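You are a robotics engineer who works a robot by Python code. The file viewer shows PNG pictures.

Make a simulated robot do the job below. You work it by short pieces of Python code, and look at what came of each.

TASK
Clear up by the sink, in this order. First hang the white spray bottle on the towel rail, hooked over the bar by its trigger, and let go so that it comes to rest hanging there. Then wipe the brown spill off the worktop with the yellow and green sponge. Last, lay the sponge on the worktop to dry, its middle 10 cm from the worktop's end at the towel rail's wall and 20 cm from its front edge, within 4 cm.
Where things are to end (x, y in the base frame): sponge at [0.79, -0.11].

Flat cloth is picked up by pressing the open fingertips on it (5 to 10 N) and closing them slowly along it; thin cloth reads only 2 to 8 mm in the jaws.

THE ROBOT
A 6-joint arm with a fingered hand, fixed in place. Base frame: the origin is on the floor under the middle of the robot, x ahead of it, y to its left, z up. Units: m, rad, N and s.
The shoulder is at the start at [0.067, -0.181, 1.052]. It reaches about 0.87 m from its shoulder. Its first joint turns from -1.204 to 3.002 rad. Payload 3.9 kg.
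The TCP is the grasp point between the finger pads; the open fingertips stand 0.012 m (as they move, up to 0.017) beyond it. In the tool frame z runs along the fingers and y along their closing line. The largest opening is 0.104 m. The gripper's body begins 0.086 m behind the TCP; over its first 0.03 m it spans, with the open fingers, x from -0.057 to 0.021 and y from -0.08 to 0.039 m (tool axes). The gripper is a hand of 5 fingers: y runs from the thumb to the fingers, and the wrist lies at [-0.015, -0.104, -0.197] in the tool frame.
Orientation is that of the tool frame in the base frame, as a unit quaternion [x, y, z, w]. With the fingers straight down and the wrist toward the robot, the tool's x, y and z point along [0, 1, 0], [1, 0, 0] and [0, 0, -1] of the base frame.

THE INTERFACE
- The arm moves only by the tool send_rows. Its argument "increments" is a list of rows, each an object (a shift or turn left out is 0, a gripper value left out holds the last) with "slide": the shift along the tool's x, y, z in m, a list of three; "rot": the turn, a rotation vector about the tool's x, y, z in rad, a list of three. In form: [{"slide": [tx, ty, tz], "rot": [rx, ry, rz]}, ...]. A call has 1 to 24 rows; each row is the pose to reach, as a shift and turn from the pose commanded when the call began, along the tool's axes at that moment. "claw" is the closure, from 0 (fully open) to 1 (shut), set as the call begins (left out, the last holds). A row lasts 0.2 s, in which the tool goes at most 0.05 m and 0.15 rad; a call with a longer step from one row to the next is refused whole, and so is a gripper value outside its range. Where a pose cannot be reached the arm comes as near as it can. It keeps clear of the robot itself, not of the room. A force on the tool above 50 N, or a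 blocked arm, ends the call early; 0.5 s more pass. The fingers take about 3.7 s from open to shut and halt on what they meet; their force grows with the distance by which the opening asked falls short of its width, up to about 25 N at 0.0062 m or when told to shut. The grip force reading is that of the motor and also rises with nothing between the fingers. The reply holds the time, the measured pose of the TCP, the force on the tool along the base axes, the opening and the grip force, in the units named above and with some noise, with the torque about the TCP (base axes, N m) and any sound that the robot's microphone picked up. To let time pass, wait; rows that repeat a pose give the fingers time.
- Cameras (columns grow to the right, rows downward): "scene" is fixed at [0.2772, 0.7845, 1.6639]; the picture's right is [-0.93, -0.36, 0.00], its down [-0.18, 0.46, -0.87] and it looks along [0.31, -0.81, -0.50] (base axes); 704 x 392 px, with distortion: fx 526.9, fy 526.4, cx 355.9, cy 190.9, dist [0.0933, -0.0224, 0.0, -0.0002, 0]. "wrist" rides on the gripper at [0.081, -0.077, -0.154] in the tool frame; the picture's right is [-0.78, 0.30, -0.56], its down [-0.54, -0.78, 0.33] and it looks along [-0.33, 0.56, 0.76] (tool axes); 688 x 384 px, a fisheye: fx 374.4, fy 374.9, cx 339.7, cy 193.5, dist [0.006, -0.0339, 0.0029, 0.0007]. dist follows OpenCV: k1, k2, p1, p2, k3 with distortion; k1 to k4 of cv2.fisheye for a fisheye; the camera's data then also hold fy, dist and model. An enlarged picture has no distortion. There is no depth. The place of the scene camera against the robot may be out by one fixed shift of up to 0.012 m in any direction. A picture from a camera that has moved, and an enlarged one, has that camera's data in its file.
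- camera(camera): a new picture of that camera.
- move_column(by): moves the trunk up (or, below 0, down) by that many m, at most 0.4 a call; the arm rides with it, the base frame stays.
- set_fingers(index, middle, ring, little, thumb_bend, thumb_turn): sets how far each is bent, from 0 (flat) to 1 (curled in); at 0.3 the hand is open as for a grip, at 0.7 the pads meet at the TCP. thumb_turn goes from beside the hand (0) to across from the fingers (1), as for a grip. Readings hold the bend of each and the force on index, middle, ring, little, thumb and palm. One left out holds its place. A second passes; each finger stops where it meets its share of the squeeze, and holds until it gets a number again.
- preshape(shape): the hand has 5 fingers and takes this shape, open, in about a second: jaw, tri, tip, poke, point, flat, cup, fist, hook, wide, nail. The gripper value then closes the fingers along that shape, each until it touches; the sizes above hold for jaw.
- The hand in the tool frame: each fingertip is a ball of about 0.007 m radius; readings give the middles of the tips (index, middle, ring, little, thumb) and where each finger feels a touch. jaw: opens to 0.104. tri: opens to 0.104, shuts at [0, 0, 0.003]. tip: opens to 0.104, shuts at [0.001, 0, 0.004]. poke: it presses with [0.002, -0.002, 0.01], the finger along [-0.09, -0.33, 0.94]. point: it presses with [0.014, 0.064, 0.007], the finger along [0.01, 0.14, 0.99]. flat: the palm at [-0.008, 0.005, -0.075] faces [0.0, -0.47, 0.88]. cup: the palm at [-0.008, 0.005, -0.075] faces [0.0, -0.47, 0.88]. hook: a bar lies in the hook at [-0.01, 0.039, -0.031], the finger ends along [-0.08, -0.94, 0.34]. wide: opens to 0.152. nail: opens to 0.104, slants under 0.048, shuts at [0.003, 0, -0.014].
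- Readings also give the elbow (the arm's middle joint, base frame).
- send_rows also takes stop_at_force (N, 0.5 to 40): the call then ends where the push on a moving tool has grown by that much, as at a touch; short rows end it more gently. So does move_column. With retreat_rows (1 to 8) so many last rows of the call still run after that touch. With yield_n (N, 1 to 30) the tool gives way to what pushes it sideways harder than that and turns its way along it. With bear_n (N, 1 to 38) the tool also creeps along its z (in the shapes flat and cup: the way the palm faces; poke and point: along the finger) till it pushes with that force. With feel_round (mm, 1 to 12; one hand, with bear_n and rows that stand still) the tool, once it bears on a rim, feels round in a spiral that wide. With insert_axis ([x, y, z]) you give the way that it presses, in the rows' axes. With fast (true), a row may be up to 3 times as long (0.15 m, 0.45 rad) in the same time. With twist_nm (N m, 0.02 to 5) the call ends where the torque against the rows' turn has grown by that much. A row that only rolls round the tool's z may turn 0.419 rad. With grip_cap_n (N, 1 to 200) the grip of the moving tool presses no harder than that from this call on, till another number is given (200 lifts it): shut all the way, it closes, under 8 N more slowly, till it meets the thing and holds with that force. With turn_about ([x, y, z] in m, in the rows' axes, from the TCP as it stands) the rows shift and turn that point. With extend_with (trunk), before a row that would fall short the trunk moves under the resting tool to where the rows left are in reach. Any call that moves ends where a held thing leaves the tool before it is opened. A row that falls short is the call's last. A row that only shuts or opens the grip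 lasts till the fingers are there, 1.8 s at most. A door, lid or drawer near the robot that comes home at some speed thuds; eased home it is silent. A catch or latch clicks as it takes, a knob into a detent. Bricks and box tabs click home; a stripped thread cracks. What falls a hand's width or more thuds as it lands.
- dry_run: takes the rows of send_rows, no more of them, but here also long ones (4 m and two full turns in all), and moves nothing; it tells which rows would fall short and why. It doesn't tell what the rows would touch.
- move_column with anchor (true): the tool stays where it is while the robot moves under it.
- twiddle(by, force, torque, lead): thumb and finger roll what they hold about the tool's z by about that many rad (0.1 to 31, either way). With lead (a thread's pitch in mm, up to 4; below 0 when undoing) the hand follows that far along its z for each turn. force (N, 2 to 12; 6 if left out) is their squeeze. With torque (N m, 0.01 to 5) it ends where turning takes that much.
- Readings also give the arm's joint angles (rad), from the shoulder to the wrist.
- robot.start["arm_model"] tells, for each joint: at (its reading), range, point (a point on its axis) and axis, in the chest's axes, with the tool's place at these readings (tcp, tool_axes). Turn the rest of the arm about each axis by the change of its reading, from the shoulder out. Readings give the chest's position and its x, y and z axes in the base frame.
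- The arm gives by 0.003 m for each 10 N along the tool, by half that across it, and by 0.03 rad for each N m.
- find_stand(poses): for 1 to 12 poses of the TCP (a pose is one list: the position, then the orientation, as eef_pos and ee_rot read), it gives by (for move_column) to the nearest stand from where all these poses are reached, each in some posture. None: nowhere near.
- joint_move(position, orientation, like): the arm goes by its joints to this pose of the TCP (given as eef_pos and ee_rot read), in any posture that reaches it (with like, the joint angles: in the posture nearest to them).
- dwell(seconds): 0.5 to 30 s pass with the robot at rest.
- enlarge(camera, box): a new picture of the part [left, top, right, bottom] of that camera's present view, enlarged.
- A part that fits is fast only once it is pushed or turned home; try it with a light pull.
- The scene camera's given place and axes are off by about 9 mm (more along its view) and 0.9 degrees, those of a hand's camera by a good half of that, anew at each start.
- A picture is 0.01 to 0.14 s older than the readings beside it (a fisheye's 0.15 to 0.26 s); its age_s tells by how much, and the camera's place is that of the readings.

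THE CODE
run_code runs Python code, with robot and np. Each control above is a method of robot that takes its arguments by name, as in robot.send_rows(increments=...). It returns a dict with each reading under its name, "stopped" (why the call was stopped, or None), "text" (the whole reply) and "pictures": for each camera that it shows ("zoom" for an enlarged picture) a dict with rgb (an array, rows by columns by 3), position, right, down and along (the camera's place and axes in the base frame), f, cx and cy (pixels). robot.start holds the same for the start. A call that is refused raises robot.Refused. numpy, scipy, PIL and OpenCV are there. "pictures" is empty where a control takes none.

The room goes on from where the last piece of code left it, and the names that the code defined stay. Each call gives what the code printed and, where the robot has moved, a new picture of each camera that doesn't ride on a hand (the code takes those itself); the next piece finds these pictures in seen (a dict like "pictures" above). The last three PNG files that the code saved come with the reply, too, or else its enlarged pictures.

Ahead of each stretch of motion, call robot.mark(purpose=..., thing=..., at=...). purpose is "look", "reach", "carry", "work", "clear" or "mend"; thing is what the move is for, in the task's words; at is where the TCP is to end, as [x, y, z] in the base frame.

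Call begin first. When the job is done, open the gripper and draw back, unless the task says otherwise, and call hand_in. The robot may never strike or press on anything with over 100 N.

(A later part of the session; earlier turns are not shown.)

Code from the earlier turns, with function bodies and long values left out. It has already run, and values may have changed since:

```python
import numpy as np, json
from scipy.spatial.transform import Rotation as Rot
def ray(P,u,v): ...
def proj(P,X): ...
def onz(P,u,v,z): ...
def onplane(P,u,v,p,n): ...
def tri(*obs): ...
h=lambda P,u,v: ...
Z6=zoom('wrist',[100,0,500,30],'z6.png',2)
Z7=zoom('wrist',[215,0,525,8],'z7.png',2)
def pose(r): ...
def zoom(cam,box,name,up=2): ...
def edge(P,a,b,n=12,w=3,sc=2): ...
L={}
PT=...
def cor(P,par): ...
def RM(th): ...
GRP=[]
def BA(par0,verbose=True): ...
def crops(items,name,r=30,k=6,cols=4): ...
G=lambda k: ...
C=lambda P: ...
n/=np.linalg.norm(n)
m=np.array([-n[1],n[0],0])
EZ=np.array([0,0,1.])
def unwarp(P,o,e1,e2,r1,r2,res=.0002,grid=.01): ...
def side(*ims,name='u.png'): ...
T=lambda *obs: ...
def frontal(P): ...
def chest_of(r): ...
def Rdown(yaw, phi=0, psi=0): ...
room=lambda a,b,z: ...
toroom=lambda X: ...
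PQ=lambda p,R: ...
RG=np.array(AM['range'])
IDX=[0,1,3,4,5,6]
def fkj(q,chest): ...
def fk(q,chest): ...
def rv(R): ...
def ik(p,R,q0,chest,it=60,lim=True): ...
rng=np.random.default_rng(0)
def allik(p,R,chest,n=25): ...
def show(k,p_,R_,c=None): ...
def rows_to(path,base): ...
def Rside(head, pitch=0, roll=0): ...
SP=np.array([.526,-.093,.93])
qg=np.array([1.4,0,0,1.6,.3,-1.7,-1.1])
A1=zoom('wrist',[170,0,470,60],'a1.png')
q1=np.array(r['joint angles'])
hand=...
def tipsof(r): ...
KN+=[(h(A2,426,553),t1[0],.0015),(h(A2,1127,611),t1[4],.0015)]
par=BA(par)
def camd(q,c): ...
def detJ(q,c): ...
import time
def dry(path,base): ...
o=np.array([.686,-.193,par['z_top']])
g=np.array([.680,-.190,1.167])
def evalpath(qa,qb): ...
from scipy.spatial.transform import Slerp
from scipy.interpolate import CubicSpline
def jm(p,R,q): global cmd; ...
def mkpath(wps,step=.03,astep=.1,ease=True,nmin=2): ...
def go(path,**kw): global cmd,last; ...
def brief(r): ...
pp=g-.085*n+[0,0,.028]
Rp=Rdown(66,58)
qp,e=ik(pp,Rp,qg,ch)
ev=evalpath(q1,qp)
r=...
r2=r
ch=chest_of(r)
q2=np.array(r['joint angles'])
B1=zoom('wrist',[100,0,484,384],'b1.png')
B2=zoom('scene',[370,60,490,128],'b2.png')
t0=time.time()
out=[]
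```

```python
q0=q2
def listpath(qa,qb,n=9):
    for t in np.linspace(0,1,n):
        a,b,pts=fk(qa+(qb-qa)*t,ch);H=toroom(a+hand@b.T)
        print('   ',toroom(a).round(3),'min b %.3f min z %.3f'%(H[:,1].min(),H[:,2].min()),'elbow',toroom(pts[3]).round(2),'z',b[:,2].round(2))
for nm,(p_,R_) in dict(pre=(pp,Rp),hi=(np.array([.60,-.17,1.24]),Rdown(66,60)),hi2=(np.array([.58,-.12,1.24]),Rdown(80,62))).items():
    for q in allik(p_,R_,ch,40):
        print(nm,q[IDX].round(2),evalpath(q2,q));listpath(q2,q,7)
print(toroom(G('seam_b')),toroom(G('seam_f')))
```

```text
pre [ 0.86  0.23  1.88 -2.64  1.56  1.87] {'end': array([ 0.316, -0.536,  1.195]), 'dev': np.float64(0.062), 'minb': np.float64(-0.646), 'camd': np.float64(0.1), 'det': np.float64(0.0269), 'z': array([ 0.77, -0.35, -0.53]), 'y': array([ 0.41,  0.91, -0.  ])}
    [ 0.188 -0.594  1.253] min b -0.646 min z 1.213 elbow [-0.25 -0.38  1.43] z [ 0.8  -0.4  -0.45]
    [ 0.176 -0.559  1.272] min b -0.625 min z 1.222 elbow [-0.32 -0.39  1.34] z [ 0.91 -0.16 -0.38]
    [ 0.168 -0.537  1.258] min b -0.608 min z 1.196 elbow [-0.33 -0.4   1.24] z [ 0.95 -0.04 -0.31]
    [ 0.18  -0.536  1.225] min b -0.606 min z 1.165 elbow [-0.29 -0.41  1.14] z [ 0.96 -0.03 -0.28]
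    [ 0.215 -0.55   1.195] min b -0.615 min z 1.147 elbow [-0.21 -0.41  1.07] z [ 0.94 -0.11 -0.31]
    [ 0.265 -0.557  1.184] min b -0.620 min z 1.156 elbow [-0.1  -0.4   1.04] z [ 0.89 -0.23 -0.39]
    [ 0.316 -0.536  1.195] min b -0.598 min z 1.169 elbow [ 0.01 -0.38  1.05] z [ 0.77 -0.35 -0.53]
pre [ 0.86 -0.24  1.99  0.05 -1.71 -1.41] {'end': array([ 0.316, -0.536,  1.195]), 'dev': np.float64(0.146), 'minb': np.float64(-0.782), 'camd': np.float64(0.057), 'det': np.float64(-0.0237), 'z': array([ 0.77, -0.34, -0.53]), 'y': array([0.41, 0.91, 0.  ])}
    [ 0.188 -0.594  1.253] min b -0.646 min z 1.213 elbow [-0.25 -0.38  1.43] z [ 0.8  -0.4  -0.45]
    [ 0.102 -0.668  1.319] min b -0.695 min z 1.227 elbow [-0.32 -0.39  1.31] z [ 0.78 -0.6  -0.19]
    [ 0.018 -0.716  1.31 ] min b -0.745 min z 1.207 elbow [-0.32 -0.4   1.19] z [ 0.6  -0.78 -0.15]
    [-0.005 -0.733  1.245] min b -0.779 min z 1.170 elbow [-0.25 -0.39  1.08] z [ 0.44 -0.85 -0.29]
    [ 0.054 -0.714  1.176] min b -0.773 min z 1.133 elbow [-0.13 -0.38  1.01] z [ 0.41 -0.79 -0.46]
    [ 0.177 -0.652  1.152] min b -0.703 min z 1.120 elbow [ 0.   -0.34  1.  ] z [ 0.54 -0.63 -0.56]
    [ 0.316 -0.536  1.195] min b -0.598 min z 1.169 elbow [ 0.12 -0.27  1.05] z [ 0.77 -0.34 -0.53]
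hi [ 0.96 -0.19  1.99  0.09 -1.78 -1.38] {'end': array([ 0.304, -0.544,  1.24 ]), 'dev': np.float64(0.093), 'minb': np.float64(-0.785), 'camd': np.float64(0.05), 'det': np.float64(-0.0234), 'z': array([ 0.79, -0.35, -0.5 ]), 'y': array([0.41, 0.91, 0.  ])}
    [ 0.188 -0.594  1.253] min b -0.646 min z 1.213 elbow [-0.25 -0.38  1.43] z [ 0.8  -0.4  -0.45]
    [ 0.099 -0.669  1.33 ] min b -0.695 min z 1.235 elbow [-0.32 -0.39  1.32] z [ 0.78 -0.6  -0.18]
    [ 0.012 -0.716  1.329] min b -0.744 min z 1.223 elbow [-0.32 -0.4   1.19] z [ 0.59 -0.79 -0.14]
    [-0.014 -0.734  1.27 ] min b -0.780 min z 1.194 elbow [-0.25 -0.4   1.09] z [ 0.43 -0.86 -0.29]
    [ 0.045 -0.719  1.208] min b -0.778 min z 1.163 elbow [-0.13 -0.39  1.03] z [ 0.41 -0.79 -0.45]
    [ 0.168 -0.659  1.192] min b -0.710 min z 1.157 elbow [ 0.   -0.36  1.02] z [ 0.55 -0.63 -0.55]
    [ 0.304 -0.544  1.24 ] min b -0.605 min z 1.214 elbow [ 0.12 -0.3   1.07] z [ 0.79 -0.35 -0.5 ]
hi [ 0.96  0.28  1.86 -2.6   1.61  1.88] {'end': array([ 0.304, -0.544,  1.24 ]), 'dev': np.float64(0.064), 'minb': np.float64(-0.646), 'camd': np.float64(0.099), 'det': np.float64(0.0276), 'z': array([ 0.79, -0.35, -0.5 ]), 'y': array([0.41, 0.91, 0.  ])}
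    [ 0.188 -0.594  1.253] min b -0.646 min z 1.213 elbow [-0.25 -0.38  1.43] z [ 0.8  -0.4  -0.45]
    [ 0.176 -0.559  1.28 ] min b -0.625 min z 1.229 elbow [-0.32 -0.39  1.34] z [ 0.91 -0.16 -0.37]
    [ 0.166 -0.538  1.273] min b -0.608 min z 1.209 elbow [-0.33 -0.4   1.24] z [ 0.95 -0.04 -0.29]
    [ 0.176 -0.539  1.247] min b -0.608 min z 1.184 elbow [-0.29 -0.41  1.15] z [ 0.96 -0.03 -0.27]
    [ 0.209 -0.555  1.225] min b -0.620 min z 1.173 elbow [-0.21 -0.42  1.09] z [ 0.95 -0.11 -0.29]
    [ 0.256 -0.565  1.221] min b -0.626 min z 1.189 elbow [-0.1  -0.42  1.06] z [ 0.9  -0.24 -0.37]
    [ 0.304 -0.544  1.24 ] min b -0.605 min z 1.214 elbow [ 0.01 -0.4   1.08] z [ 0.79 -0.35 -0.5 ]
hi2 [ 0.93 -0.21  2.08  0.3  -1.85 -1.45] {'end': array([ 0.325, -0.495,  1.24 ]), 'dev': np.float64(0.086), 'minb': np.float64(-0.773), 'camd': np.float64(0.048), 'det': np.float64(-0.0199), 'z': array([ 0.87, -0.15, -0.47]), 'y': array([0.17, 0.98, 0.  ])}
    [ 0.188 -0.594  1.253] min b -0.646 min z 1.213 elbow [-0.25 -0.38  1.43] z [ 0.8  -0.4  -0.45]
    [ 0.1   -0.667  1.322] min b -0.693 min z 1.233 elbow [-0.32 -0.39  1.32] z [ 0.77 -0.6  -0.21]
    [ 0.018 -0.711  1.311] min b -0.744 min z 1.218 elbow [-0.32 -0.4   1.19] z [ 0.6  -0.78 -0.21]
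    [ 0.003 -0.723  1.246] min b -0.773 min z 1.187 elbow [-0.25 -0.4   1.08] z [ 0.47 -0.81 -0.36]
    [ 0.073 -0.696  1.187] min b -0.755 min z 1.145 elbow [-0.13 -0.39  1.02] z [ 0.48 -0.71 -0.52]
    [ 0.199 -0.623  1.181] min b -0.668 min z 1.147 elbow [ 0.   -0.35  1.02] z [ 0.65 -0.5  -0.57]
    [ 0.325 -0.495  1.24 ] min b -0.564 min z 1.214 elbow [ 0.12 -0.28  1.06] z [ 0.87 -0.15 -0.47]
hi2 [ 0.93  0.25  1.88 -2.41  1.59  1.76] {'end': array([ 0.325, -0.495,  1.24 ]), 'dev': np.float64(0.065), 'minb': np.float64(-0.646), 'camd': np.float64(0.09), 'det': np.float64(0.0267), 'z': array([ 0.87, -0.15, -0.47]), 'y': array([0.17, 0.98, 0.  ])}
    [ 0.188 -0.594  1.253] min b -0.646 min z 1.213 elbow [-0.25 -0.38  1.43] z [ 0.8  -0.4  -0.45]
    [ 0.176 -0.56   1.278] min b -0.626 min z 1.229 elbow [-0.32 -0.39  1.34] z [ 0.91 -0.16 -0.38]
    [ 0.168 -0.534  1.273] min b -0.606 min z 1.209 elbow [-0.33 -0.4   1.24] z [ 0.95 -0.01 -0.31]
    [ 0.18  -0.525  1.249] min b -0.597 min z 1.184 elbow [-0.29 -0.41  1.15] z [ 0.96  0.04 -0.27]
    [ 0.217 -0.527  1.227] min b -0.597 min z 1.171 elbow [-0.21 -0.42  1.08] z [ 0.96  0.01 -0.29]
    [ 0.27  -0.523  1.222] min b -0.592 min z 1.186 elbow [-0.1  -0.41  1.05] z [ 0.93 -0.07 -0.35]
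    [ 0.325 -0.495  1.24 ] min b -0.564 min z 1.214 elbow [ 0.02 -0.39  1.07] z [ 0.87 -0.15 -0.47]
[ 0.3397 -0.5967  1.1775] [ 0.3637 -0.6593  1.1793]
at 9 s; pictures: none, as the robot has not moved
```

```python
print('last move if linear',evalpath(q1,q2))
def chest_at(by):
    t=by/.18;return np.array([.0279-.0497*t,-.004,1.0589+.186*t]),Rot.from_rotvec([0,.217-.185*t,0]).as_matrix()
qII=np.array([.86,.23,0,1.88,-2.64,1.56,1.87])
for phi in (40,48):
    ah=.15;Rg=Rdown(66,phi);q=qII;print('phi',phi,ah)
    for k,(p_,R_) in dict(pre=(g-.09*n+[0,0,.04],Rg),grasp=(g,Rg),lift=(g+[0,0,.025],Rg),mid=(room(.21,-.61,1.18),Rdown(52,phi)),over=(room(ah,-.63,1.15),Rdown(45,phi)),over2=(room(ah,-.66,1.145),Rdown(45,phi)),hang=(room(ah,-.66,1.095),Rdown(45,phi+9)),back=(room(ah+.02,-.58,1.13),Rdown(45,phi+9)),presp=(SP+[0,0,.06],Rdown(35)),sp=(SP,Rdown(35)),sp10=(SP,Rdown(35,8))).items():
        q,e=ik(p_,R_,q,ch,lim=False);qi,_=ik(p_,R_,qg,ch,lim=False);print('  ',k,q[IDX].round(2),round(e,4),round(camd(q,ch),3),round(detJ(q,ch),3),qi[IDX].round(2))
for by in (0,-.08):
  for yaw,phi,psi in ((35,0,0),(30,0,5),(25,8,0),(35,8,4),(50,8,4)):
    for k,p_ in (('w0',[.67,-.13,.93]),('w1',[.76,-.07,.93]),('pl',[.785,-.11,.93])):
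        c=chest_at(by);q,e=ik(np.array(p_),Rdown(yaw,phi,psi),[1.4,.2,0,1,-2.6,1.5,2.8],c,lim=False);print(by,yaw,phi,psi,k,q[IDX].round(2),round(e,4),round(detJ(q,c),3),fk(q,c)[2][3].round(2))
```

```text
last move if linear {'end': array([ 0.188, -0.594,  1.253]), 'dev': np.float64(0.161), 'minb': np.float64(-0.707), 'camd': np.float64(0.071), 'det': np.float64(0.0049), 'z': array([ 0.8 , -0.4 , -0.45]), 'y': array([0.53, 0.82, 0.21])}
phi 40 0.15
   pre [ 1.05  0.23  1.66 -2.55  1.79  2.01] 0.0 0.104 0.034 [ 1.05 -0.14  1.83  0.23 -1.97 -1.12]
   grasp [ 1.1   0.26  1.29 -2.54  1.53  1.82] 0.0 0.098 0.042 [ 1.08 -0.01  1.5   0.34 -1.68 -1.19]
   lift [ 1.16  0.25  1.27 -2.55  1.57  1.83] 0.0 0.097 0.042 [ 1.14 -0.01  1.47  0.35 -1.71 -1.18]
   mid [ 0.93  0.57  1.71 -2.41  1.67  2.16] 0.0 0.12 0.03 [ 0.92  0.2   1.94  0.39 -1.9  -0.94]
   over [ 0.78  0.78  1.78 -2.31  1.55  2.29] 0.0 0.133 0.024 [ 0.76  0.42  2.04  0.49 -1.81 -0.79]
   over2 [ 0.8   0.77  1.67 -2.31  1.5   2.21] 0.0 0.129 0.027 [ 0.78  0.45  1.94  0.52 -1.73 -0.83]
   hang [ 0.58  0.82  1.79 -2.39  1.25  2.22] 0.0 0.138 0.021 [ 0.57  0.42  2.02  0.37 -1.5  -0.91]
   back [ 0.64  0.71  2.05 -2.5   1.54  2.36] 0.0 0.138 0.018 [ 0.64  0.12  2.21  0.11 -1.79 -1.01]
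   presp [ 0.62  0.13  1.74 -2.65  1.75  2.72] 0.0 0.154 0.032 [ 0.61 -0.28  1.86  0.07 -1.89 -0.48]
   sp [ 0.5   0.12  1.69 -2.66  1.6   2.66] 0.0 0.153 0.033 [ 0.5  -0.27  1.82  0.09 -1.73 -0.52]
   sp10 [ 0.46  0.07  1.79 -2.82  1.6   2.59] 0.0 0.15 0.03 [ 0.46 -0.36  1.83 -0.1  -1.66 -0.65]
phi 48 0.15
   pre [ 0.98  0.23  1.77 -2.59  1.72  1.96] 0.0001 0.101 0.031 [ 0.98 -0.19  1.91  0.13 -1.88 -1.25]
   grasp [ 1.01  0.26  1.42 -2.56  1.45  1.78] 0.0 0.099 0.039 [ 1.   -0.03  1.6   0.28 -1.6  -1.27]
   lift [ 1.07  0.26  1.4  -2.57  1.49  1.79] 0.0 0.098 0.04 [ 1.06 -0.03  1.58  0.28 -1.63 -1.26]
   mid [ 0.86  0.59  1.81 -2.46  1.58  2.13] 0.0 0.12 0.027 [ 0.85  0.16  2.01  0.28 -1.81 -1.04]
   over [ 0.71  0.81  1.88 -2.37  1.45  2.29] 0.0 0.135 0.021 [ 0.7   0.37  2.11  0.36 -1.73 -0.89]
   over2 [ 0.72  0.8   1.77 -2.37  1.39  2.21] 0.0 0.132 0.023 [ 0.71  0.42  2.01  0.41 -1.64 -0.9 ]
   hang [ 0.5   0.84  1.87 -2.48  1.15  2.23] 0.0 0.141 0.019 [ 0.49  0.38  2.06  0.26 -1.38 -0.99]
   back [ 0.57  0.72  2.14 -2.6   1.46  2.33] 0.0 0.138 0.016 [ 0.57  0.05  2.25 -0.01 -1.66 -1.15]
   presp [ 0.62  0.13  1.74 -2.65  1.75  2.72] 0.0 0.154 0.032 [ 0.61 -0.28  1.86  0.07 -1.89 -0.48]
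   sp [ 0.5   0.12  1.69 -2.66  1.6   2.66] 0.0 0.153 0.033 [ 0.5  -0.27  1.82  0.09 -1.73 -0.52]
   sp10 [ 0.46  0.07  1.79 -2.82  1.6   2.59] 0.0 0.15 0.03 [ 0.46 -0.36  1.83 -0.1  -1.66 -0.65]
0 35 0 0 w0 [ 1.29  0.17  1.26 -2.62  1.79  2.66] 0.0 0.042 [ 0.37 -0.24  0.92]
0 35 0 0 w1 [ 1.6   0.03  0.56 -2.76  1.42  2.55] 0.0001 0.026 [ 0.4  -0.19  1.02]
0 35 0 0 pl [ 1.77  0.09  0.2  -2.72  1.26  2.42] 0.0095 0.006 [ 0.4  -0.21  1.08]
0 30 0 5 w0 [ 1.22  0.19  1.38 -2.61  1.72  2.75] 0.0001 0.041 [ 0.36 -0.25  0.9 ]
0 30 0 5 w1 [ 1.48  0.04  0.81 -2.76  1.42  2.66] 0.0 0.036 [ 0.39 -0.19  0.98]
0 30 0 5 pl [ 1.6   0.1   0.52 -2.71  1.3   2.54] 0.0001 0.024 [ 0.4  -0.21  1.02]
0 25 8 0 w0 [ 1.23  0.11  1.44 -2.88  1.81  2.74] 0.0 0.039 [ 0.36 -0.22  0.9 ]
0 25 8 0 w1 [ 1.5  -0.03  0.84 -3.01  1.48  2.72] 0.0 0.035 [ 0.39 -0.17  0.99]
0 25 8 0 pl [ 1.61  0.04  0.58 -2.95  1.35  2.64] 0.0001 0.025 [ 0.4  -0.19  1.02]
0 35 8 4 w0 [ 1.21  0.16  1.42 -2.68  1.74  2.61] 0.0 0.04 [ 0.36 -0.24  0.9 ]
0 35 8 4 w1 [ 1.46  0.01  0.86 -2.83  1.44  2.54] 0.0 0.037 [ 0.39 -0.19  0.97]
0 35 8 4 pl [ 1.57  0.08  0.61 -2.77  1.32  2.44] 0.0 0.027 [ 0.4  -0.21  1.01]
0 50 8 4 w0 [ 1.25  0.2   1.28 -2.5   1.74  2.38] 0.0 0.042 [ 0.36 -0.25  0.91]
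0 50 8 4 w1 [ 1.54  0.05  0.65 -2.65  1.42  2.24] 0.0001 0.031 [ 0.39 -0.2   1.  ]
0 50 8 4 pl [ 1.77  0.1   0.15 -2.59  1.21  2.05] 0.0001 0.004 [ 0.4  -0.22  1.08]
-0.08 35 0 0 w0 [ 1.53  0.18  1.27 -2.61  1.95  2.72] 0.0 0.04 [ 0.41 -0.24  0.89]
-0.08 35 0 0 w1 [ 1.8   0.03  0.62 -2.77  1.58  2.61] 0.0 0.029 [ 0.42 -0.19  0.97]
-0.08 35 0 0 pl [ 2.03  0.09  0.11 -2.74  1.34  2.45] 0.002 -0.0 [ 0.41 -0.21  1.05]
-0.08 30 0 5 w0 [ 1.47  0.19  1.39 -2.6   1.89  2.82] 0.0 0.04 [ 0.4  -0.25  0.87]
-0.08 30 0 5 w1 [ 1.69  0.04  0.86 -2.77  1.59  2.72] 0.0 0.038 [ 0.42 -0.19  0.93]
-0.08 30 0 5 pl [ 1.79  0.1   0.61 -2.73  1.47  2.62] 0.0 0.029 [ 0.42 -0.22  0.97]
-0.08 25 8 0 w0 [ 1.49  0.11  1.44 -2.87  1.99  2.77] 0.0 0.037 [ 0.4  -0.22  0.87]
-0.08 25 8 0 w1 [ 1.71 -0.03  0.87 -3.01  1.64  2.74] 0.0001 0.036 [ 0.42 -0.17  0.94]
-0.08 25 8 0 pl [ 1.81  0.04  0.65 -2.96  1.52  2.67] 0.0 0.028 [ 0.42 -0.19  0.98]
-0.08 35 8 4 w0 [ 1.46  0.16  1.43 -2.67  1.91  2.67] 0.0 0.039 [ 0.4  -0.24  0.87]
-0.08 35 8 4 w1 [ 1.68  0.01  0.9  -2.84  1.6   2.59] 0.0 0.038 [ 0.42 -0.19  0.93]
-0.08 35 8 4 pl [ 1.77  0.08  0.68 -2.79  1.5   2.5 ] 0.0001 0.031 [ 0.42 -0.21  0.96]
-0.08 50 8 4 w0 [ 1.5   0.2   1.3  -2.49  1.9   2.46] 0.0 0.041 [ 0.4  -0.25  0.88]
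-0.08 50 8 4 w1 [ 1.74  0.05  0.71 -2.66  1.58  2.32] 0.0001 0.034 [ 0.42 -0.2   0.95]
-0.08 50 8 4 pl [ 1.89  0.11  0.37 -2.63  1.44  2.18] 0.0 0.017 [ 0.42 -0.22  1.  ]
at 9 s; pictures: none, as the robot has not moved
```

```python
pp=g-.095*n+[0,0,.06];Rp=Rdown(66,35)
qp,e=ik(pp,Rp,qII,ch);qi,_=ik(pp,Rp,qg,ch,lim=False);print(qp,qi,len(allik(pp,Rp,ch,40)));listpath(q2,qp)
assert qi[5]<-2.03
r=jm(pp,Rp,qp);brief(r);r3=r
C1=zoom('wrist',[140,20,484,364],'c1.png');C1['grp']='g3_'
C2=zoom('scene',[310,95,450,190],'c2.png')
```

```text
[ 1.144   0.2237  0.      1.5757 -2.5265  1.8714  2.0587] [ 1.1334 -0.1132  0.      1.7684  0.2986 -2.047  -1.0298] 1
    [ 0.188 -0.594  1.253] min b -0.646 min z 1.213 elbow [-0.25 -0.38  1.43] z [ 0.8  -0.4  -0.45]
    [ 0.174 -0.578  1.288] min b -0.641 min z 1.242 elbow [-0.31 -0.39  1.37] z [ 0.89 -0.22 -0.4 ]
    [ 0.157 -0.569  1.295] min b -0.638 min z 1.239 elbow [-0.33 -0.39  1.29] z [ 0.93 -0.1  -0.35]
    [ 0.149 -0.57   1.28 ] min b -0.642 min z 1.224 elbow [-0.32 -0.4   1.22] z [ 0.94 -0.05 -0.35]
    [ 0.158 -0.581  1.254] min b -0.653 min z 1.209 elbow [-0.28 -0.42  1.15] z [ 0.92 -0.06 -0.39]
    [ 0.184 -0.593  1.227] min b -0.665 min z 1.188 elbow [-0.22 -0.43  1.11] z [ 0.88 -0.09 -0.47]
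    [ 0.224 -0.594  1.21 ] min b -0.667 min z 1.174 elbow [-0.13 -0.43  1.09] z [ 0.8  -0.14 -0.58]
    [ 0.271 -0.574  1.209] min b -0.648 min z 1.178 elbow [-0.04 -0.43  1.09] z [ 0.68 -0.18 -0.71]
    [ 0.313 -0.526  1.227] min b -0.601 min z 1.204 elbow [ 0.05 -0.41  1.13] z [ 0.52 -0.23 -0.82]
Traceback (most recent call last):
  File "code27", line 5, in <module>
    r=jm(pp,Rp,qp);brief(r);r3=r
  File "code23", line 6, in jm
    P_=PQ(p,R);r=robot.joint_move(position=P_[:3],orientation=P_[3:],like=[float(v) for v in q]);cmd=(np.array(p),R);return r
                 ~~~~~~~~~~~~~~~~^^^^^^^^^^^^^^^^^^^^^^^^^^^^^^^^^^^^^^^^^^^^^^^^^^^^^^^^^^^^^^^
Refused: it found no way there; nothing moved
at 9 s; pictures: scene
```

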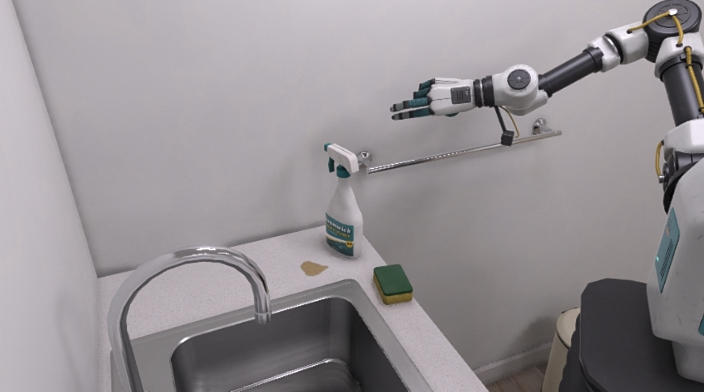

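```python
print([round(float(detJ(q2+(qp-q2)*t,ch)),4) for t in np.linspace(0,1,25)])
path=[fk(q2+(qp-q2)*t,ch)[:2] for t in np.linspace(0,1,25)[1:]]
print(dry(path,fk(q2,ch)[:2]))
q=q2
for i,(a,b) in enumerate(path):
    q,e=ik(a,b,q,ch);print(i+1,q[IDX].round(2),round(e,3),round(detJ(q,ch),4))
for q in allik(*pose(r2),ch,80): print(q[IDX].round(2),round(detJ(q,ch),4))
for q6 in (-1.2,-.8,-.4,0,.4,.8,1.2):
    print('q6',q6)
    for q5 in (0,-.6,-1.2,-1.8,-2.4):
        print('  ',q5,[int(1e4*detJ([.3,a,0,1.9,q5,q6,1.5],ch)) for a in (2.4,2.1,1.8,1.5,1.2,.9,.6,.3)])
```

```text
[0.0049, 0.003, 0.0013, -0.0001, -0.0011, -0.0018, -0.002, -0.0018, -0.0011, 0.0001, 0.0016, 0.0036, 0.0059, 0.0086, 0.0115, 0.0145, 0.0178, 0.021, 0.0243, 0.0273, 0.0301, 0.0324, 0.0342, 0.0354, 0.0358]
every row is in reach
1 [-0.14  2.12  2.09 -0.33 -0.31  1.3 ] 0.0 0.003
2 [-0.08  2.03  2.07 -0.42 -0.21  1.32] 0.0 0.0014
3 [-0.03  1.95  2.05 -0.47 -0.12  1.3 ] 0.0 0.0001
4 [ 0.03  1.87  2.02 -0.61 -0.02  1.39] 0.0 -0.0011
5 [ 0.09  1.79  2.   -0.71  0.07  1.43] 0.0 -0.0018
6 [ 0.14  1.71  1.98 -0.81  0.17  1.46] 0.0 -0.002
7 [ 0.2   1.62  1.95 -0.9   0.26  1.49] 0.0 -0.0018
8 [ 0.25  1.54  1.93 -0.99  0.35  1.52] 0.0 -0.0011
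9 [ 0.28  1.48  1.91 -1.05  0.42  1.53] 0.0 -0.0004
10 [ 0.21  1.53  1.92 -0.91  0.37  1.4 ] 0.0 -0.0012
11 [ 0.11  1.61  1.93 -0.71  0.29  1.22] 0.0 -0.0021
12 [ 0.02  1.68  1.96 -0.48  0.21  1.  ] 0.0 -0.0025
13 [-0.06  1.75  2.01 -0.15  0.13  0.71] 0.0 -0.0021
14 [-0.09  1.82  2.12  0.45  0.02  0.16] 0.003 0.0
15 [-0.15  1.88  2.06  0.24  0.07  0.4 ] 0.023 -0.001
16 [-0.19  1.95  2.05  0.24  0.08  0.46] 0.038 -0.001
17 [-0.23  2.03  2.04  0.24  0.08  0.54] 0.054 -0.0011
18 [-0.27  2.13  2.01  0.24  0.09  0.63] 0.069 -0.0012
19 [-0.31  2.24  1.98  0.24  0.11  0.75] 0.079 -0.0017
20 [-0.37  2.57  2.05  2.02  0.42 -0.53] 0.08 -0.0092
21 [-0.38  2.57  2.03  1.99  0.41 -0.39] 0.113 -0.0092
22 [-0.39  2.57  2.02  1.94  0.39 -0.22] 0.143 -0.009
23 [-0.39  2.57  2.01  1.84  0.38 -0.03] 0.169 -0.0085
24 [-0.37  2.57  1.99  1.67  0.36  0.22] 0.189 -0.0076
[ 0.77  0.86  1.99 -2.25  1.22  2.26] 0.0156
[-0.19  2.19  2.11 -0.25 -0.4   1.26] 0.0048
[ 0.76  0.38  2.26  0.48 -1.57 -0.91] -0.0123
q6 -1.2
   0 [219, 174, 113, 41, -33, -105, -167, -215]
   -0.6 [199, 156, 99, 33, -35, -101, -157, -200]
   -1.2 [180, 132, 72, 6, -60, -121, -172, -207]
   -1.8 [166, 108, 40, -30, -99, -158, -204, -231]
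   -2.4 [152, 85, 11, -63, -133, -191, -231, -251]
q6 -0.8
   0 [167, 131, 84, 29, -28, -83, -130, -166]
   -0.6 [141, 111, 71, 24, -24, -70, -110, -141]
   -1.2 [130, 96, 53, 5, -43, -87, -124, -150]
   -1.8 [132, 86, 32, -24, -78, -126, -162, -184]
   -2.4 [127, 72, 10, -51, -109, -157, -191, -208]
q6 -0.4
   0 [88, 68, 42, 12, -18, -47, -72, -91]
   -0.6 [61, 49, 32, 12, -8, -28, -46, -60]
   -1.2 [60, 45, 25, 3, -19, -39, -56, -68]
   -1.8 [78, 51, 19, -13, -46, -74, -95, -108]
   -2.4 [82, 47, 8, -31, -68, -99, -121, -132]
q6 0
   0 [-4, -5, -6, -6, -6, -5, -3, -1]
   -0.6 [-27, -20, -11, -2, 8, 17, 25, 30]
   -1.2 [-18, -13, -6, 0, 8, 14, 19, 23]
   -1.8 [11, 7, 3, -1, -6, -10, -13, -15]
   -2.4 [24, 15, 4, -6, -16, -25, -31, -35]
q6 0.4
   0 [-96, -78, -54, -24, 7, 38, 66, 87]
   -0.6 [-113, -87, -54, -16, 23, 60, 92, 116]
   -1.2 [-95, -69, -37, -1, 33, 66, 93, 111]
   -1.8 [-57, -36, -13, 11, 34, 55, 71, 80]
   -2.4 [-37, -19, 0, 20, 38, 52, 62, 67]
q6 0.8
   0 [-173, -139, -93, -38, 19, 75, 125, 163]
   -0.6 [-180, -140, -87, -27, 35, 94, 146, 184]
   -1.2 [-156, -114, -61, -3, 54, 107, 151, 182]
   -1.8 [-116, -75, -27, 22, 70, 112, 144, 163]
   -2.4 [-93, -51, -4, 43, 86, 122, 147, 159]
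q6 1.2
   0 [-223, -178, -117, -46, 28, 101, 165, 214]
   -0.6 [-219, -171, -107, -34, 41, 113, 176, 222]
   -1.2 [-193, -141, -77, -5, 66, 132, 186, 224]
   -1.8 [-157, -102, -38, 29, 94, 151, 194, 220]
   -2.4 [-134, -74, -7, 59, 121, 172, 208, 225]
at 9 s; pictures: scene
```

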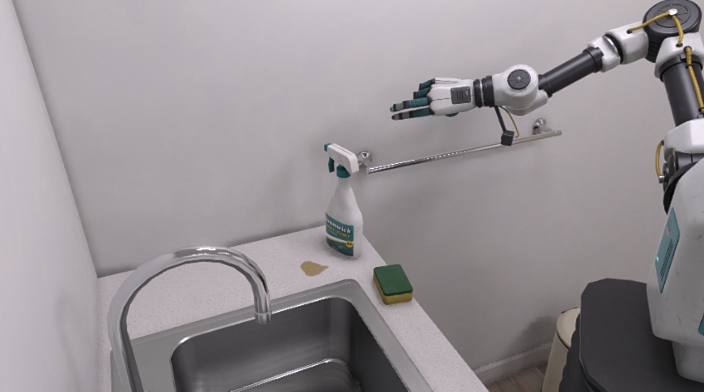

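```python
pp=g-.075*n+[0,0,.05];Rp=Rdown(66,42)
qp,e=ik(pp,Rp,qII,ch);print(qp);listpath(q2,qp)
b2=fk(q2,ch)[:2]
def qpath(b2_,b5,b6,N=24):
    t=np.linspace(0,1,N+1)[1:,None];bump=np.zeros(7);bump[1]=b2_;bump[4]=b5;bump[6]=-b5*.9;bump[5]=b6;bump[0]=-b2_*.4+b6*.4
    return q2+(qp-q2)*t+bump*(6.75*t*(1-t)**2)
for B in ((0,0,0),(-.1,0,-.1),(-.2,0,-.2),(-.15,.2,-.35),(0,-.5,0),(.1,-1.,0),(.2,-1.2,.1)):
    Q=qpath(*B);path=[fk(q,ch)[:2] for q in Q];ok=[]
    for k in range(8):
        bb=(b2[0]+rng.normal(0,.0015,3),b2[1]@Rot.from_rotvec(rng.normal(0,.006,3)).as_matrix()) if k else b2
        ok.append(int(dry(path,bb).startswith('every')))
    X=np.array([b2[0]]+[p for p,_ in path])
    print(B,ok,'mindet %.4f len %.3f minb %.3f minz %.3f'%(min(detJ(q,ch) for q in Q),np.linalg.norm(np.diff(X,axis=0),axis=1).sum(),min(toroom(a+hand@b.T)[:,1].min() for a,b in path),X[:,2].min()))
```

```text
[ 1.0808  0.2345  0.      1.6149 -2.5595  1.7566  1.9741]
    [ 0.188 -0.594  1.253] min b -0.646 min z 1.213 elbow [-0.25 -0.38  1.43] z [ 0.8  -0.4  -0.45]
    [ 0.175 -0.579  1.286] min b -0.641 min z 1.238 elbow [-0.31 -0.39  1.37] z [ 0.89 -0.23 -0.39]
    [ 0.159 -0.569  1.292] min b -0.637 min z 1.233 elbow [-0.33 -0.39  1.29] z [ 0.94 -0.11 -0.34]
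    [ 0.152 -0.571  1.277] min b -0.641 min z 1.216 elbow [-0.32 -0.4   1.22] z [ 0.95 -0.07 -0.32]
    [ 0.161 -0.582  1.251] min b -0.652 min z 1.198 elbow [-0.28 -0.41  1.15] z [ 0.94 -0.07 -0.34]
    [ 0.187 -0.595  1.225] min b -0.665 min z 1.187 elbow [-0.22 -0.42  1.1 ] z [ 0.91 -0.12 -0.41]
    [ 0.227 -0.6    1.207] min b -0.670 min z 1.172 elbow [-0.14 -0.43  1.08] z [ 0.84 -0.17 -0.51]
    [ 0.275 -0.585  1.203] min b -0.656 min z 1.172 elbow [-0.05 -0.42  1.08] z [ 0.75 -0.22 -0.63]
    [ 0.32  -0.545  1.217] min b -0.617 min z 1.193 elbow [ 0.04 -0.4   1.11] z [ 0.61 -0.27 -0.74]
(0, 0, 0) [1, 1, 0, 0, 0, 0, 0, 0] mindet -0.0018 len 0.304 minb -0.670 minz 1.202
(-0.1, 0, -0.1) [1, 0, 0, 0, 0, 1, 0, 0] mindet -0.0007 len 0.287 minb -0.665 minz 1.205
(-0.2, 0, -0.2) [1, 0, 1, 1, 1, 1, 0, 1] mindet 0.0001 len 0.291 minb -0.662 minz 1.206
(-0.15, 0.2, -0.35) [1, 1, 1, 1, 1, 1, 1, 1] mindet 0.0003 len 0.324 minb -0.685 minz 1.206
(0, -0.5, 0) [1, 0, 0, 0, 1, 0, 0, 1] mindet -0.0010 len 0.367 minb -0.699 minz 1.195
(0.1, -1.0, 0) [1, 0, 1, 1, 1, 1, 1, 1] mindet -0.0002 len 0.532 minb -0.734 minz 1.182
(0.2, -1.2, 0.1) [0, 0, 0, 0, 0, 0, 0, 0] mindet -0.0004 len 0.659 minb -0.766 minz 1.178
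at 9 s; pictures: scene
```

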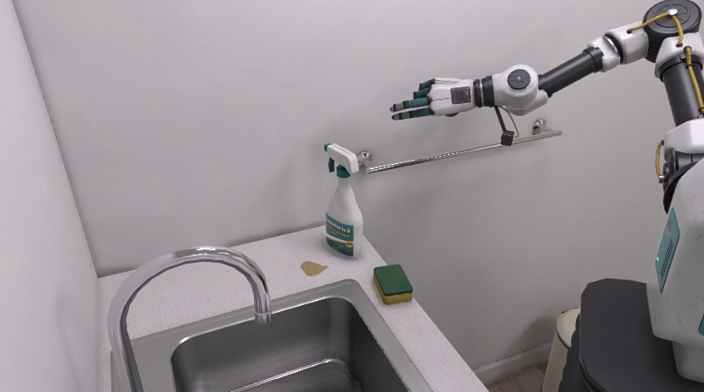

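```python
Q=qpath(-.15,.2,-.35);path=[fk(q,ch)[:2] for q in Q]
keyp=np.array([[.009,.058,.005],[.009,.04,.009],[-.009,.058,.005],[0,-.06,.003],[.012,.04,-.028],[.015,.02,-.07],[.081,-.077,-.154]])
headp=np.array([o+n*s+m*t+EZ*.268 for s in np.linspace(-.035,.055,10) for t in(-.014,0,.014)])
dmin=min(np.linalg.norm((a+keyp@b.T)[:,None]-headp[None],axis=2).min() for a,b in path);print('head clearance',dmin)
assert dmin>.03
robot.mark(purpose='reach',thing='white spray bottle',at=[float(v) for v in g])
rows=rows_to(path,b2)
r=robot.send_rows(increments=rows,claw=.3);brief(r);r3=r
cmd=(cmd[0]+cmd[1]@rows[-1]['slide'],cmd[1]@Rot.from_rotvec(rows[-1]['rot']).as_matrix());print(cmd[0],rv(cmd[1]@pose(r)[1].T))
C1=zoom('wrist',[140,20,484,364],'c1.png');C1['grp']='g3_'
C2=zoom('scene',[310,95,450,190],'c2.png')
```

```text
head clearance 0.03639223756089953
time: 14.9
eef_pos: [0.6116, -0.1613, 1.2163]
ee_rot: [0.191, 0.914, -0.072, 0.351]
contact_force: [0.4, 0.5, 0.9]
moment: [0.05, -0.02, 0.01]
finger_gap: 0.0727
gripper_force: 0.0
bend: [0.42, 0.42, 0.95, 0.96, 0.42, 0.99]
finger forces: [0.1, 0.1, 0.0, 0.1, 0.0, 0.0]
fingertips: [[0.0088, 0.0441, 0.0037], [-0.0093, 0.0425, 0.0037], [-0.0251, -0.0066, -0.0552], [-0.0356, -0.0083, -0.0617], [0.0003, -0.0436, 0.0034]]
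joint angles: [1.079, 0.243, 0.0, 1.621, -2.546, 1.758, 1.974]
joints allow a turn about the tool's z of: [0.698, -0.524]
room [ 0.3184 -0.5465  1.2163] F room [0.6 0.1 0.9] stopped None
[ 0.6117 -0.1618  1.2154] [ 0.0006  0.0002 -0.001 ]
at 15 s; pictures: scene, c1.png, c2.png
```

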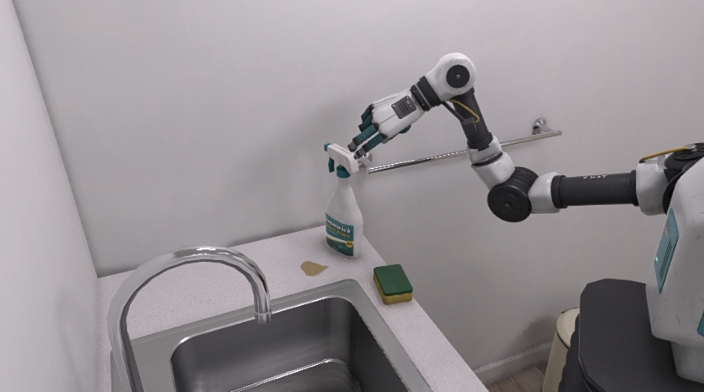

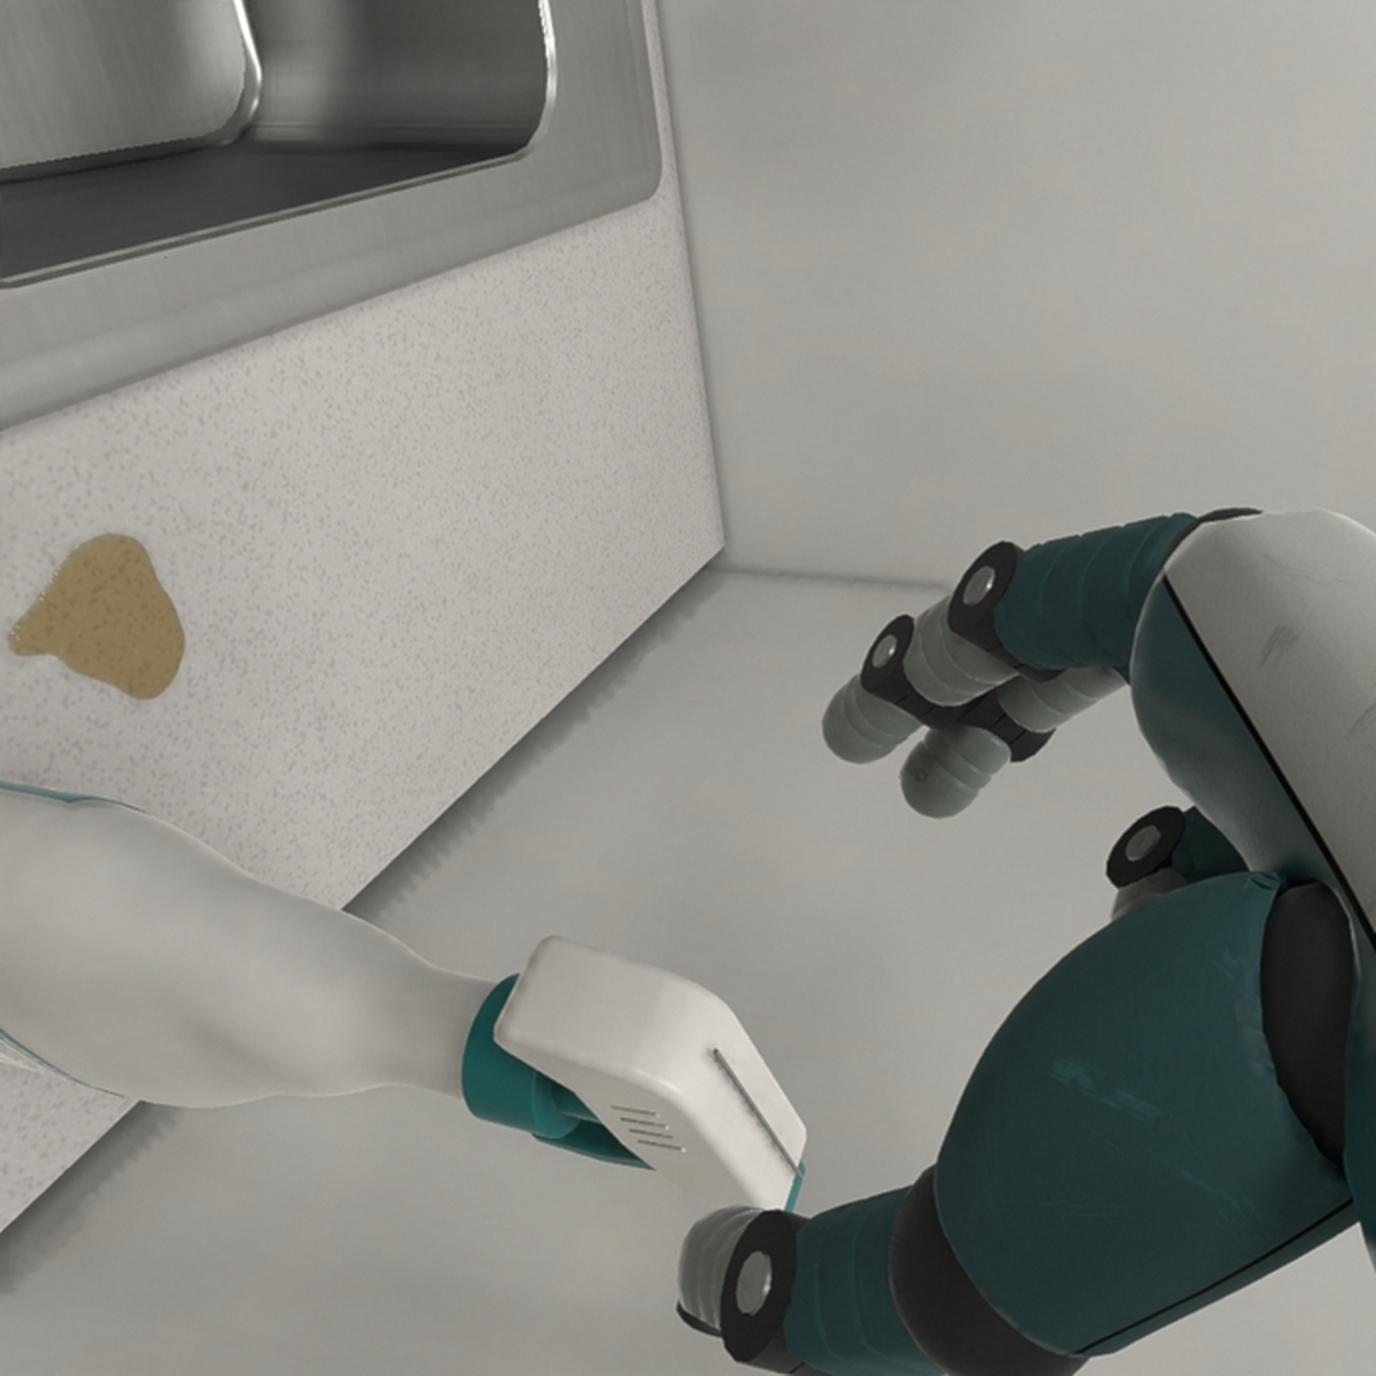

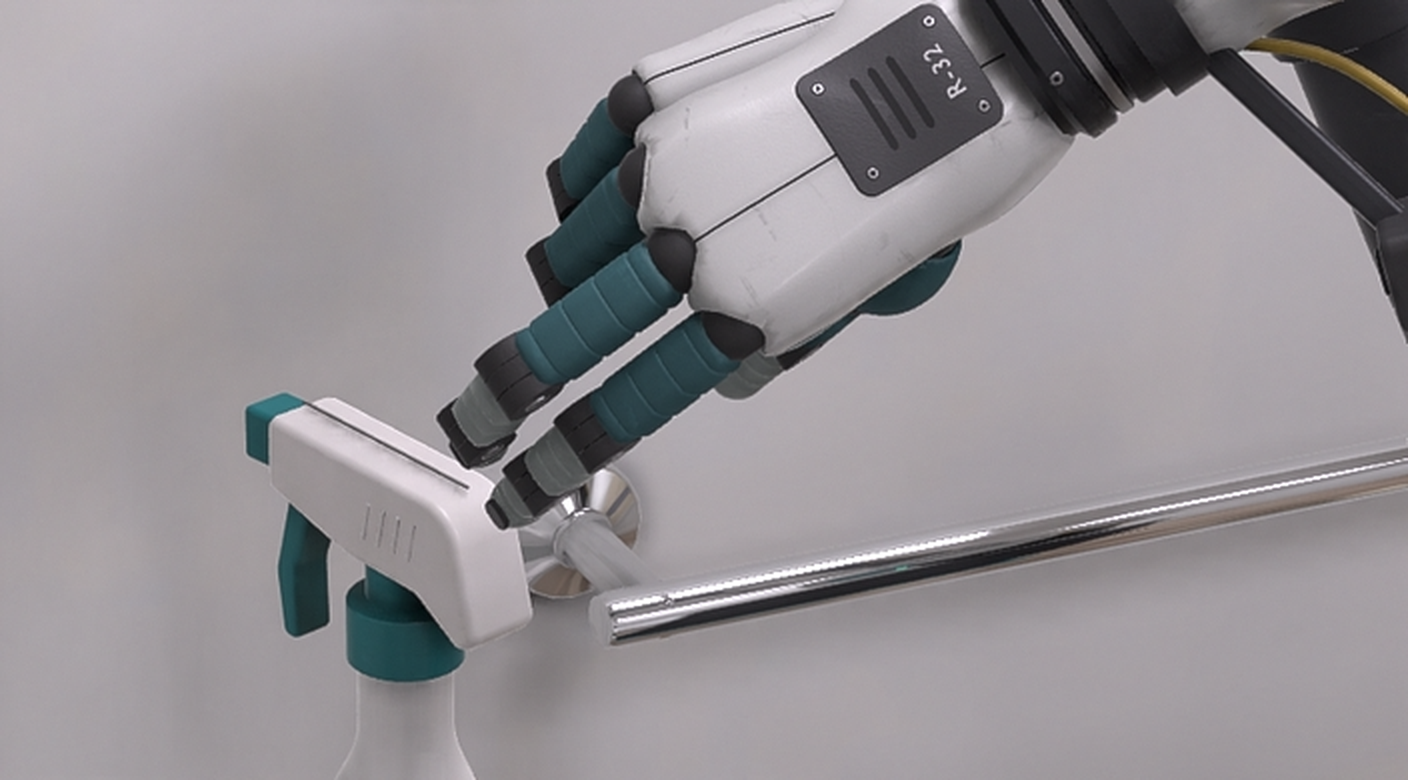

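```python
ch=chest_of(r3);q3=np.array(r3['joint angles'])
GRP[:]=['g0_','g1_','g2_','g3_']
t2=tipsof(r2);t3=tipsof(r3)
def nog(P):
    Q=dict(P);Q.pop('grp',None);return Q
B1n,C1n=nog(B1),nog(C1)
KN+=[(h(B2,302,653),t2[0],.0015),(h(C2,516,503),t3[0],.0015),(h(C2,743,372),t3[4],.0015),(h(C1n,860,726),t3[0],.001),(h(C1n,938,781),t3[1],.001),(h(B1n,950,665),t2[0],.001),(h(B1n,1008,708),t2[1],.001)]
PT['seam_b']+=[h(B1,695,436),h(C1,715,1049)];PT['seam_f']+=[h(B1,714,561),h(C1,801,1176)];PT['spill_tip']+=[h(C1,9,645)];PT['bump']+=[h(B1,256,861)];PT['trig']+=[h(B1,507,544)]
PT['bc']=[h(Z6,540,173),h(A1,236,165),h(B1,493,185),h(C1,724,545)]
PT['rib1']=[h(Z7,517,164),h(A1,496,552),h(B1,651,479),h(C1,657,1114)]
PT['rib4']=[h(Z7,557,173),h(A1,533,549),h(B1,660,516),h(C1,684,1150)]
L['end']+=edge(B1,(335,333),(480,197))+edge(B1,(10,623),(110,532))+edge(C1,(355,898),(710,559))+edge(C1,(10,1224),(130,1110))
L['rail']+=edge(B1,(225,842),(15,1150))+edge(B1,(195,1020),(15,1298))
crops(L['rail'][-4:]+PT['bump']+PT['seam_b']+PT['seam_f']+PT['rib1']+PT['rib4'],'c.png',r=16,k=6,cols=7)
par=BA(par)
```

```text
edge rms 0.03 off -1.9 -0.3
edge rms 0.04 off 0.0 0.1
edge rms 0.04 off -1.0 -0.2
edge rms 0.03 off -0.5 -0.5
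edge rms 1.03 off -0.2 -1.8
edge rms 0.32 off 3.1 0.7
front [ 0.1 -0.2  0.1 -0.  -0.2 -0.1 -0.1  0.  -0.   0.2]
end [-0.   0.3 -0.9 -0.7  0.4  0.5 -0.1  0.  -0.2 -0.   0.   0.1 -0.1  0.2
 -0.5 -0.4  0.3 -0.   0.5  0.4]
corner [ 0.1  0.1 -0.2 -0. ]
rail [ 0.2  0.7  0.8  0.8  0.4 -0.2  1.1  4.6  0.9  0.6  1.1  0.7 -0.6 -4.4
  0.  -1.6]
cabv [-0.   0.1]
cabh [-0.9  1.1]
front_low [-0.1  0.   0.   0.1]
bump [ 0.1  0.2 -0.3  0.1  0.4  0.1  0.8 -1.1  1.  -0.3  0.1 -0.6]
spill_tip [-0.1 -0.1  0.1  0.7  1.2  1.3  0.1  0.8  0.4 -0.5 -0.2 -0.4 -0.5 -1.
 -0.5]
seam_b [-0.1  0.  -0.2  0.  -0.1  0.1  0.   0.4  0.1  0.   0.2  0.5 -0.2 -0.8
 -0.4]
seam_f [ 0.2  0.1 -0.1 -0.1  0.2 -0.5 -0.2 -0.6 -0.5 -0.   0.4  0.2  0.2  0.4
  0.3]
trig [-0.6 -0.6  0.6  0.   1.2  0.3  0.   0.7  0.1 -0.  -0.8 -0.3]
bc [ 0.1 -0.1  0.2  0.1 -0.2 -0.   0.   0.2  0.4 -0.2 -0.  -0.4]
rib1 [-0.1  0.5  0.1 -0.3  0.9 -0.3  0.  -0.6 -0.5  0.2 -0.1  0.5]
rib4 [ 0.  -0.   0.  -0.   0.3  0.  -0.   0.1 -0.1 -0.  -0.2  0. ]
known [ 0.6  0.  -0.1  0.8  0.1 -0.3  0.3  1.1 -0.3  0.2  0.8 -0.3 -0.1  0.6
 -0.6 -0.   0.3 -0.2 -0.5 -0.   0.  -0.4  0.  -0.   0.6  0.5 -0.7 -0.2
 -0.1  0.   0.5 -0.5  1.3  0.5 -1.   0.9  0.1 -0.8 -0.3 -0.1  1.5  0.3
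 -0.2  0.3  1.3]
prior [-0.4 -0.5 -1.2  0.6  0.  -0.7 -1.  -1.3 -0.3  2.1 -0.4 -0.2]
grp [-0.2 -0.2  0.2 -0.6 -0.4  0.5  0.2  0.1 -0.5  0.  -0.1  0.1 -0.8 -0.5
 -1.2  0.1  0.7 -0.7  0.9  0.8  0.8  0.6 -0.   0.1]
extra [ 0.4  0.  -3. ]
th 0.7873±0.0026; a_front 0.2786±0.0016; z_top 0.9107±0.0012; b_end -0.7395±0.0020; a_wall 0.8860±0.0027; b_wall -0.6602±0.0003; b_rail -0.6984±0.0062; z_rail 1.0727±0.0040; a_cab 0.3036±0.0201; b_cab -0.7005±0.0208; z_cab 0.7604±0.0309; z_low 0.8824±0.0016; r_rail 0.0082±0.0002; s0 -0.0034±0.0046; s1 -0.0042±0.0031; s2 -0.0150±0.0035; s3 0.0074±0.0025; s4 0.0000±0.0040; s5 -0.0087±0.0014; w0 -0.0041±0.0006; w1 -0.0052±0.0006; w2 -0.0021±0.0010; w3 0.0146±0.0020; w4 -0.0027±0.0019; w5 -0.0015±0.0021; bump0 0.6518±0.0019; bump1 -0.3187±0.0009; bump2 1.0813±0.0012; spill_tip0 0.6933±0.0015; spill_tip1 -0.1116±0.0010; spill_tip2 0.9112±0.0015; seam_b0 0.6617±0.0013; seam_b1 -0.1797±0.0007; seam_b2 1.1787±0.0008; seam_f0 0.7218±0.0015; seam_f1 -0.2073±0.0008; seam_f2 1.1817±0.0008; trig0 0.7195±0.0019; trig1 -0.2135±0.0009; trig2 1.1116±0.0011; g0_0 -0.0001±0.0006; g0_1 -0.0001±0.0006; g0_2 0.0002±0.0006; g0_3 -0.0012±0.0015; g0_4 -0.0008±0.0014; g0_5 0.0010±0.0014; g1_0 0.0001±0.0007; g1_1 0.0001±0.0006; g1_2 -0.0003±0.0007; g1_3 0.0001±0.0015; g1_4 -0.0003±0.0014; g1_5 0.0001±0.0014; bc0 1.1631±0.0103; bc1 0.1150±0.0045; bc2 0.9072±0.0052; rib10 0.6647±0.0016; rib11 -0.1942±0.0007; rib12 1.1678±0.0009; rib40 0.6796±0.0017; rib41 -0.2019±0.0008; rib42 1.1690±0.0009; g2_0 -0.0006±0.0007; g2_1 -0.0003±0.0006; g2_2 -0.0008±0.0006; g2_3 0.0001±0.0016; g2_4 0.0014±0.0015; g2_5 -0.0014±0.0016; g3_0 0.0006±0.0007; g3_1 0.0006±0.0007; g3_2 0.0005±0.0006; g3_3 0.0012±0.0016; g3_4 -0.0001±0.0015; g3_5 0.0002±0.0014
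at 15 s; pictures: c.png
```

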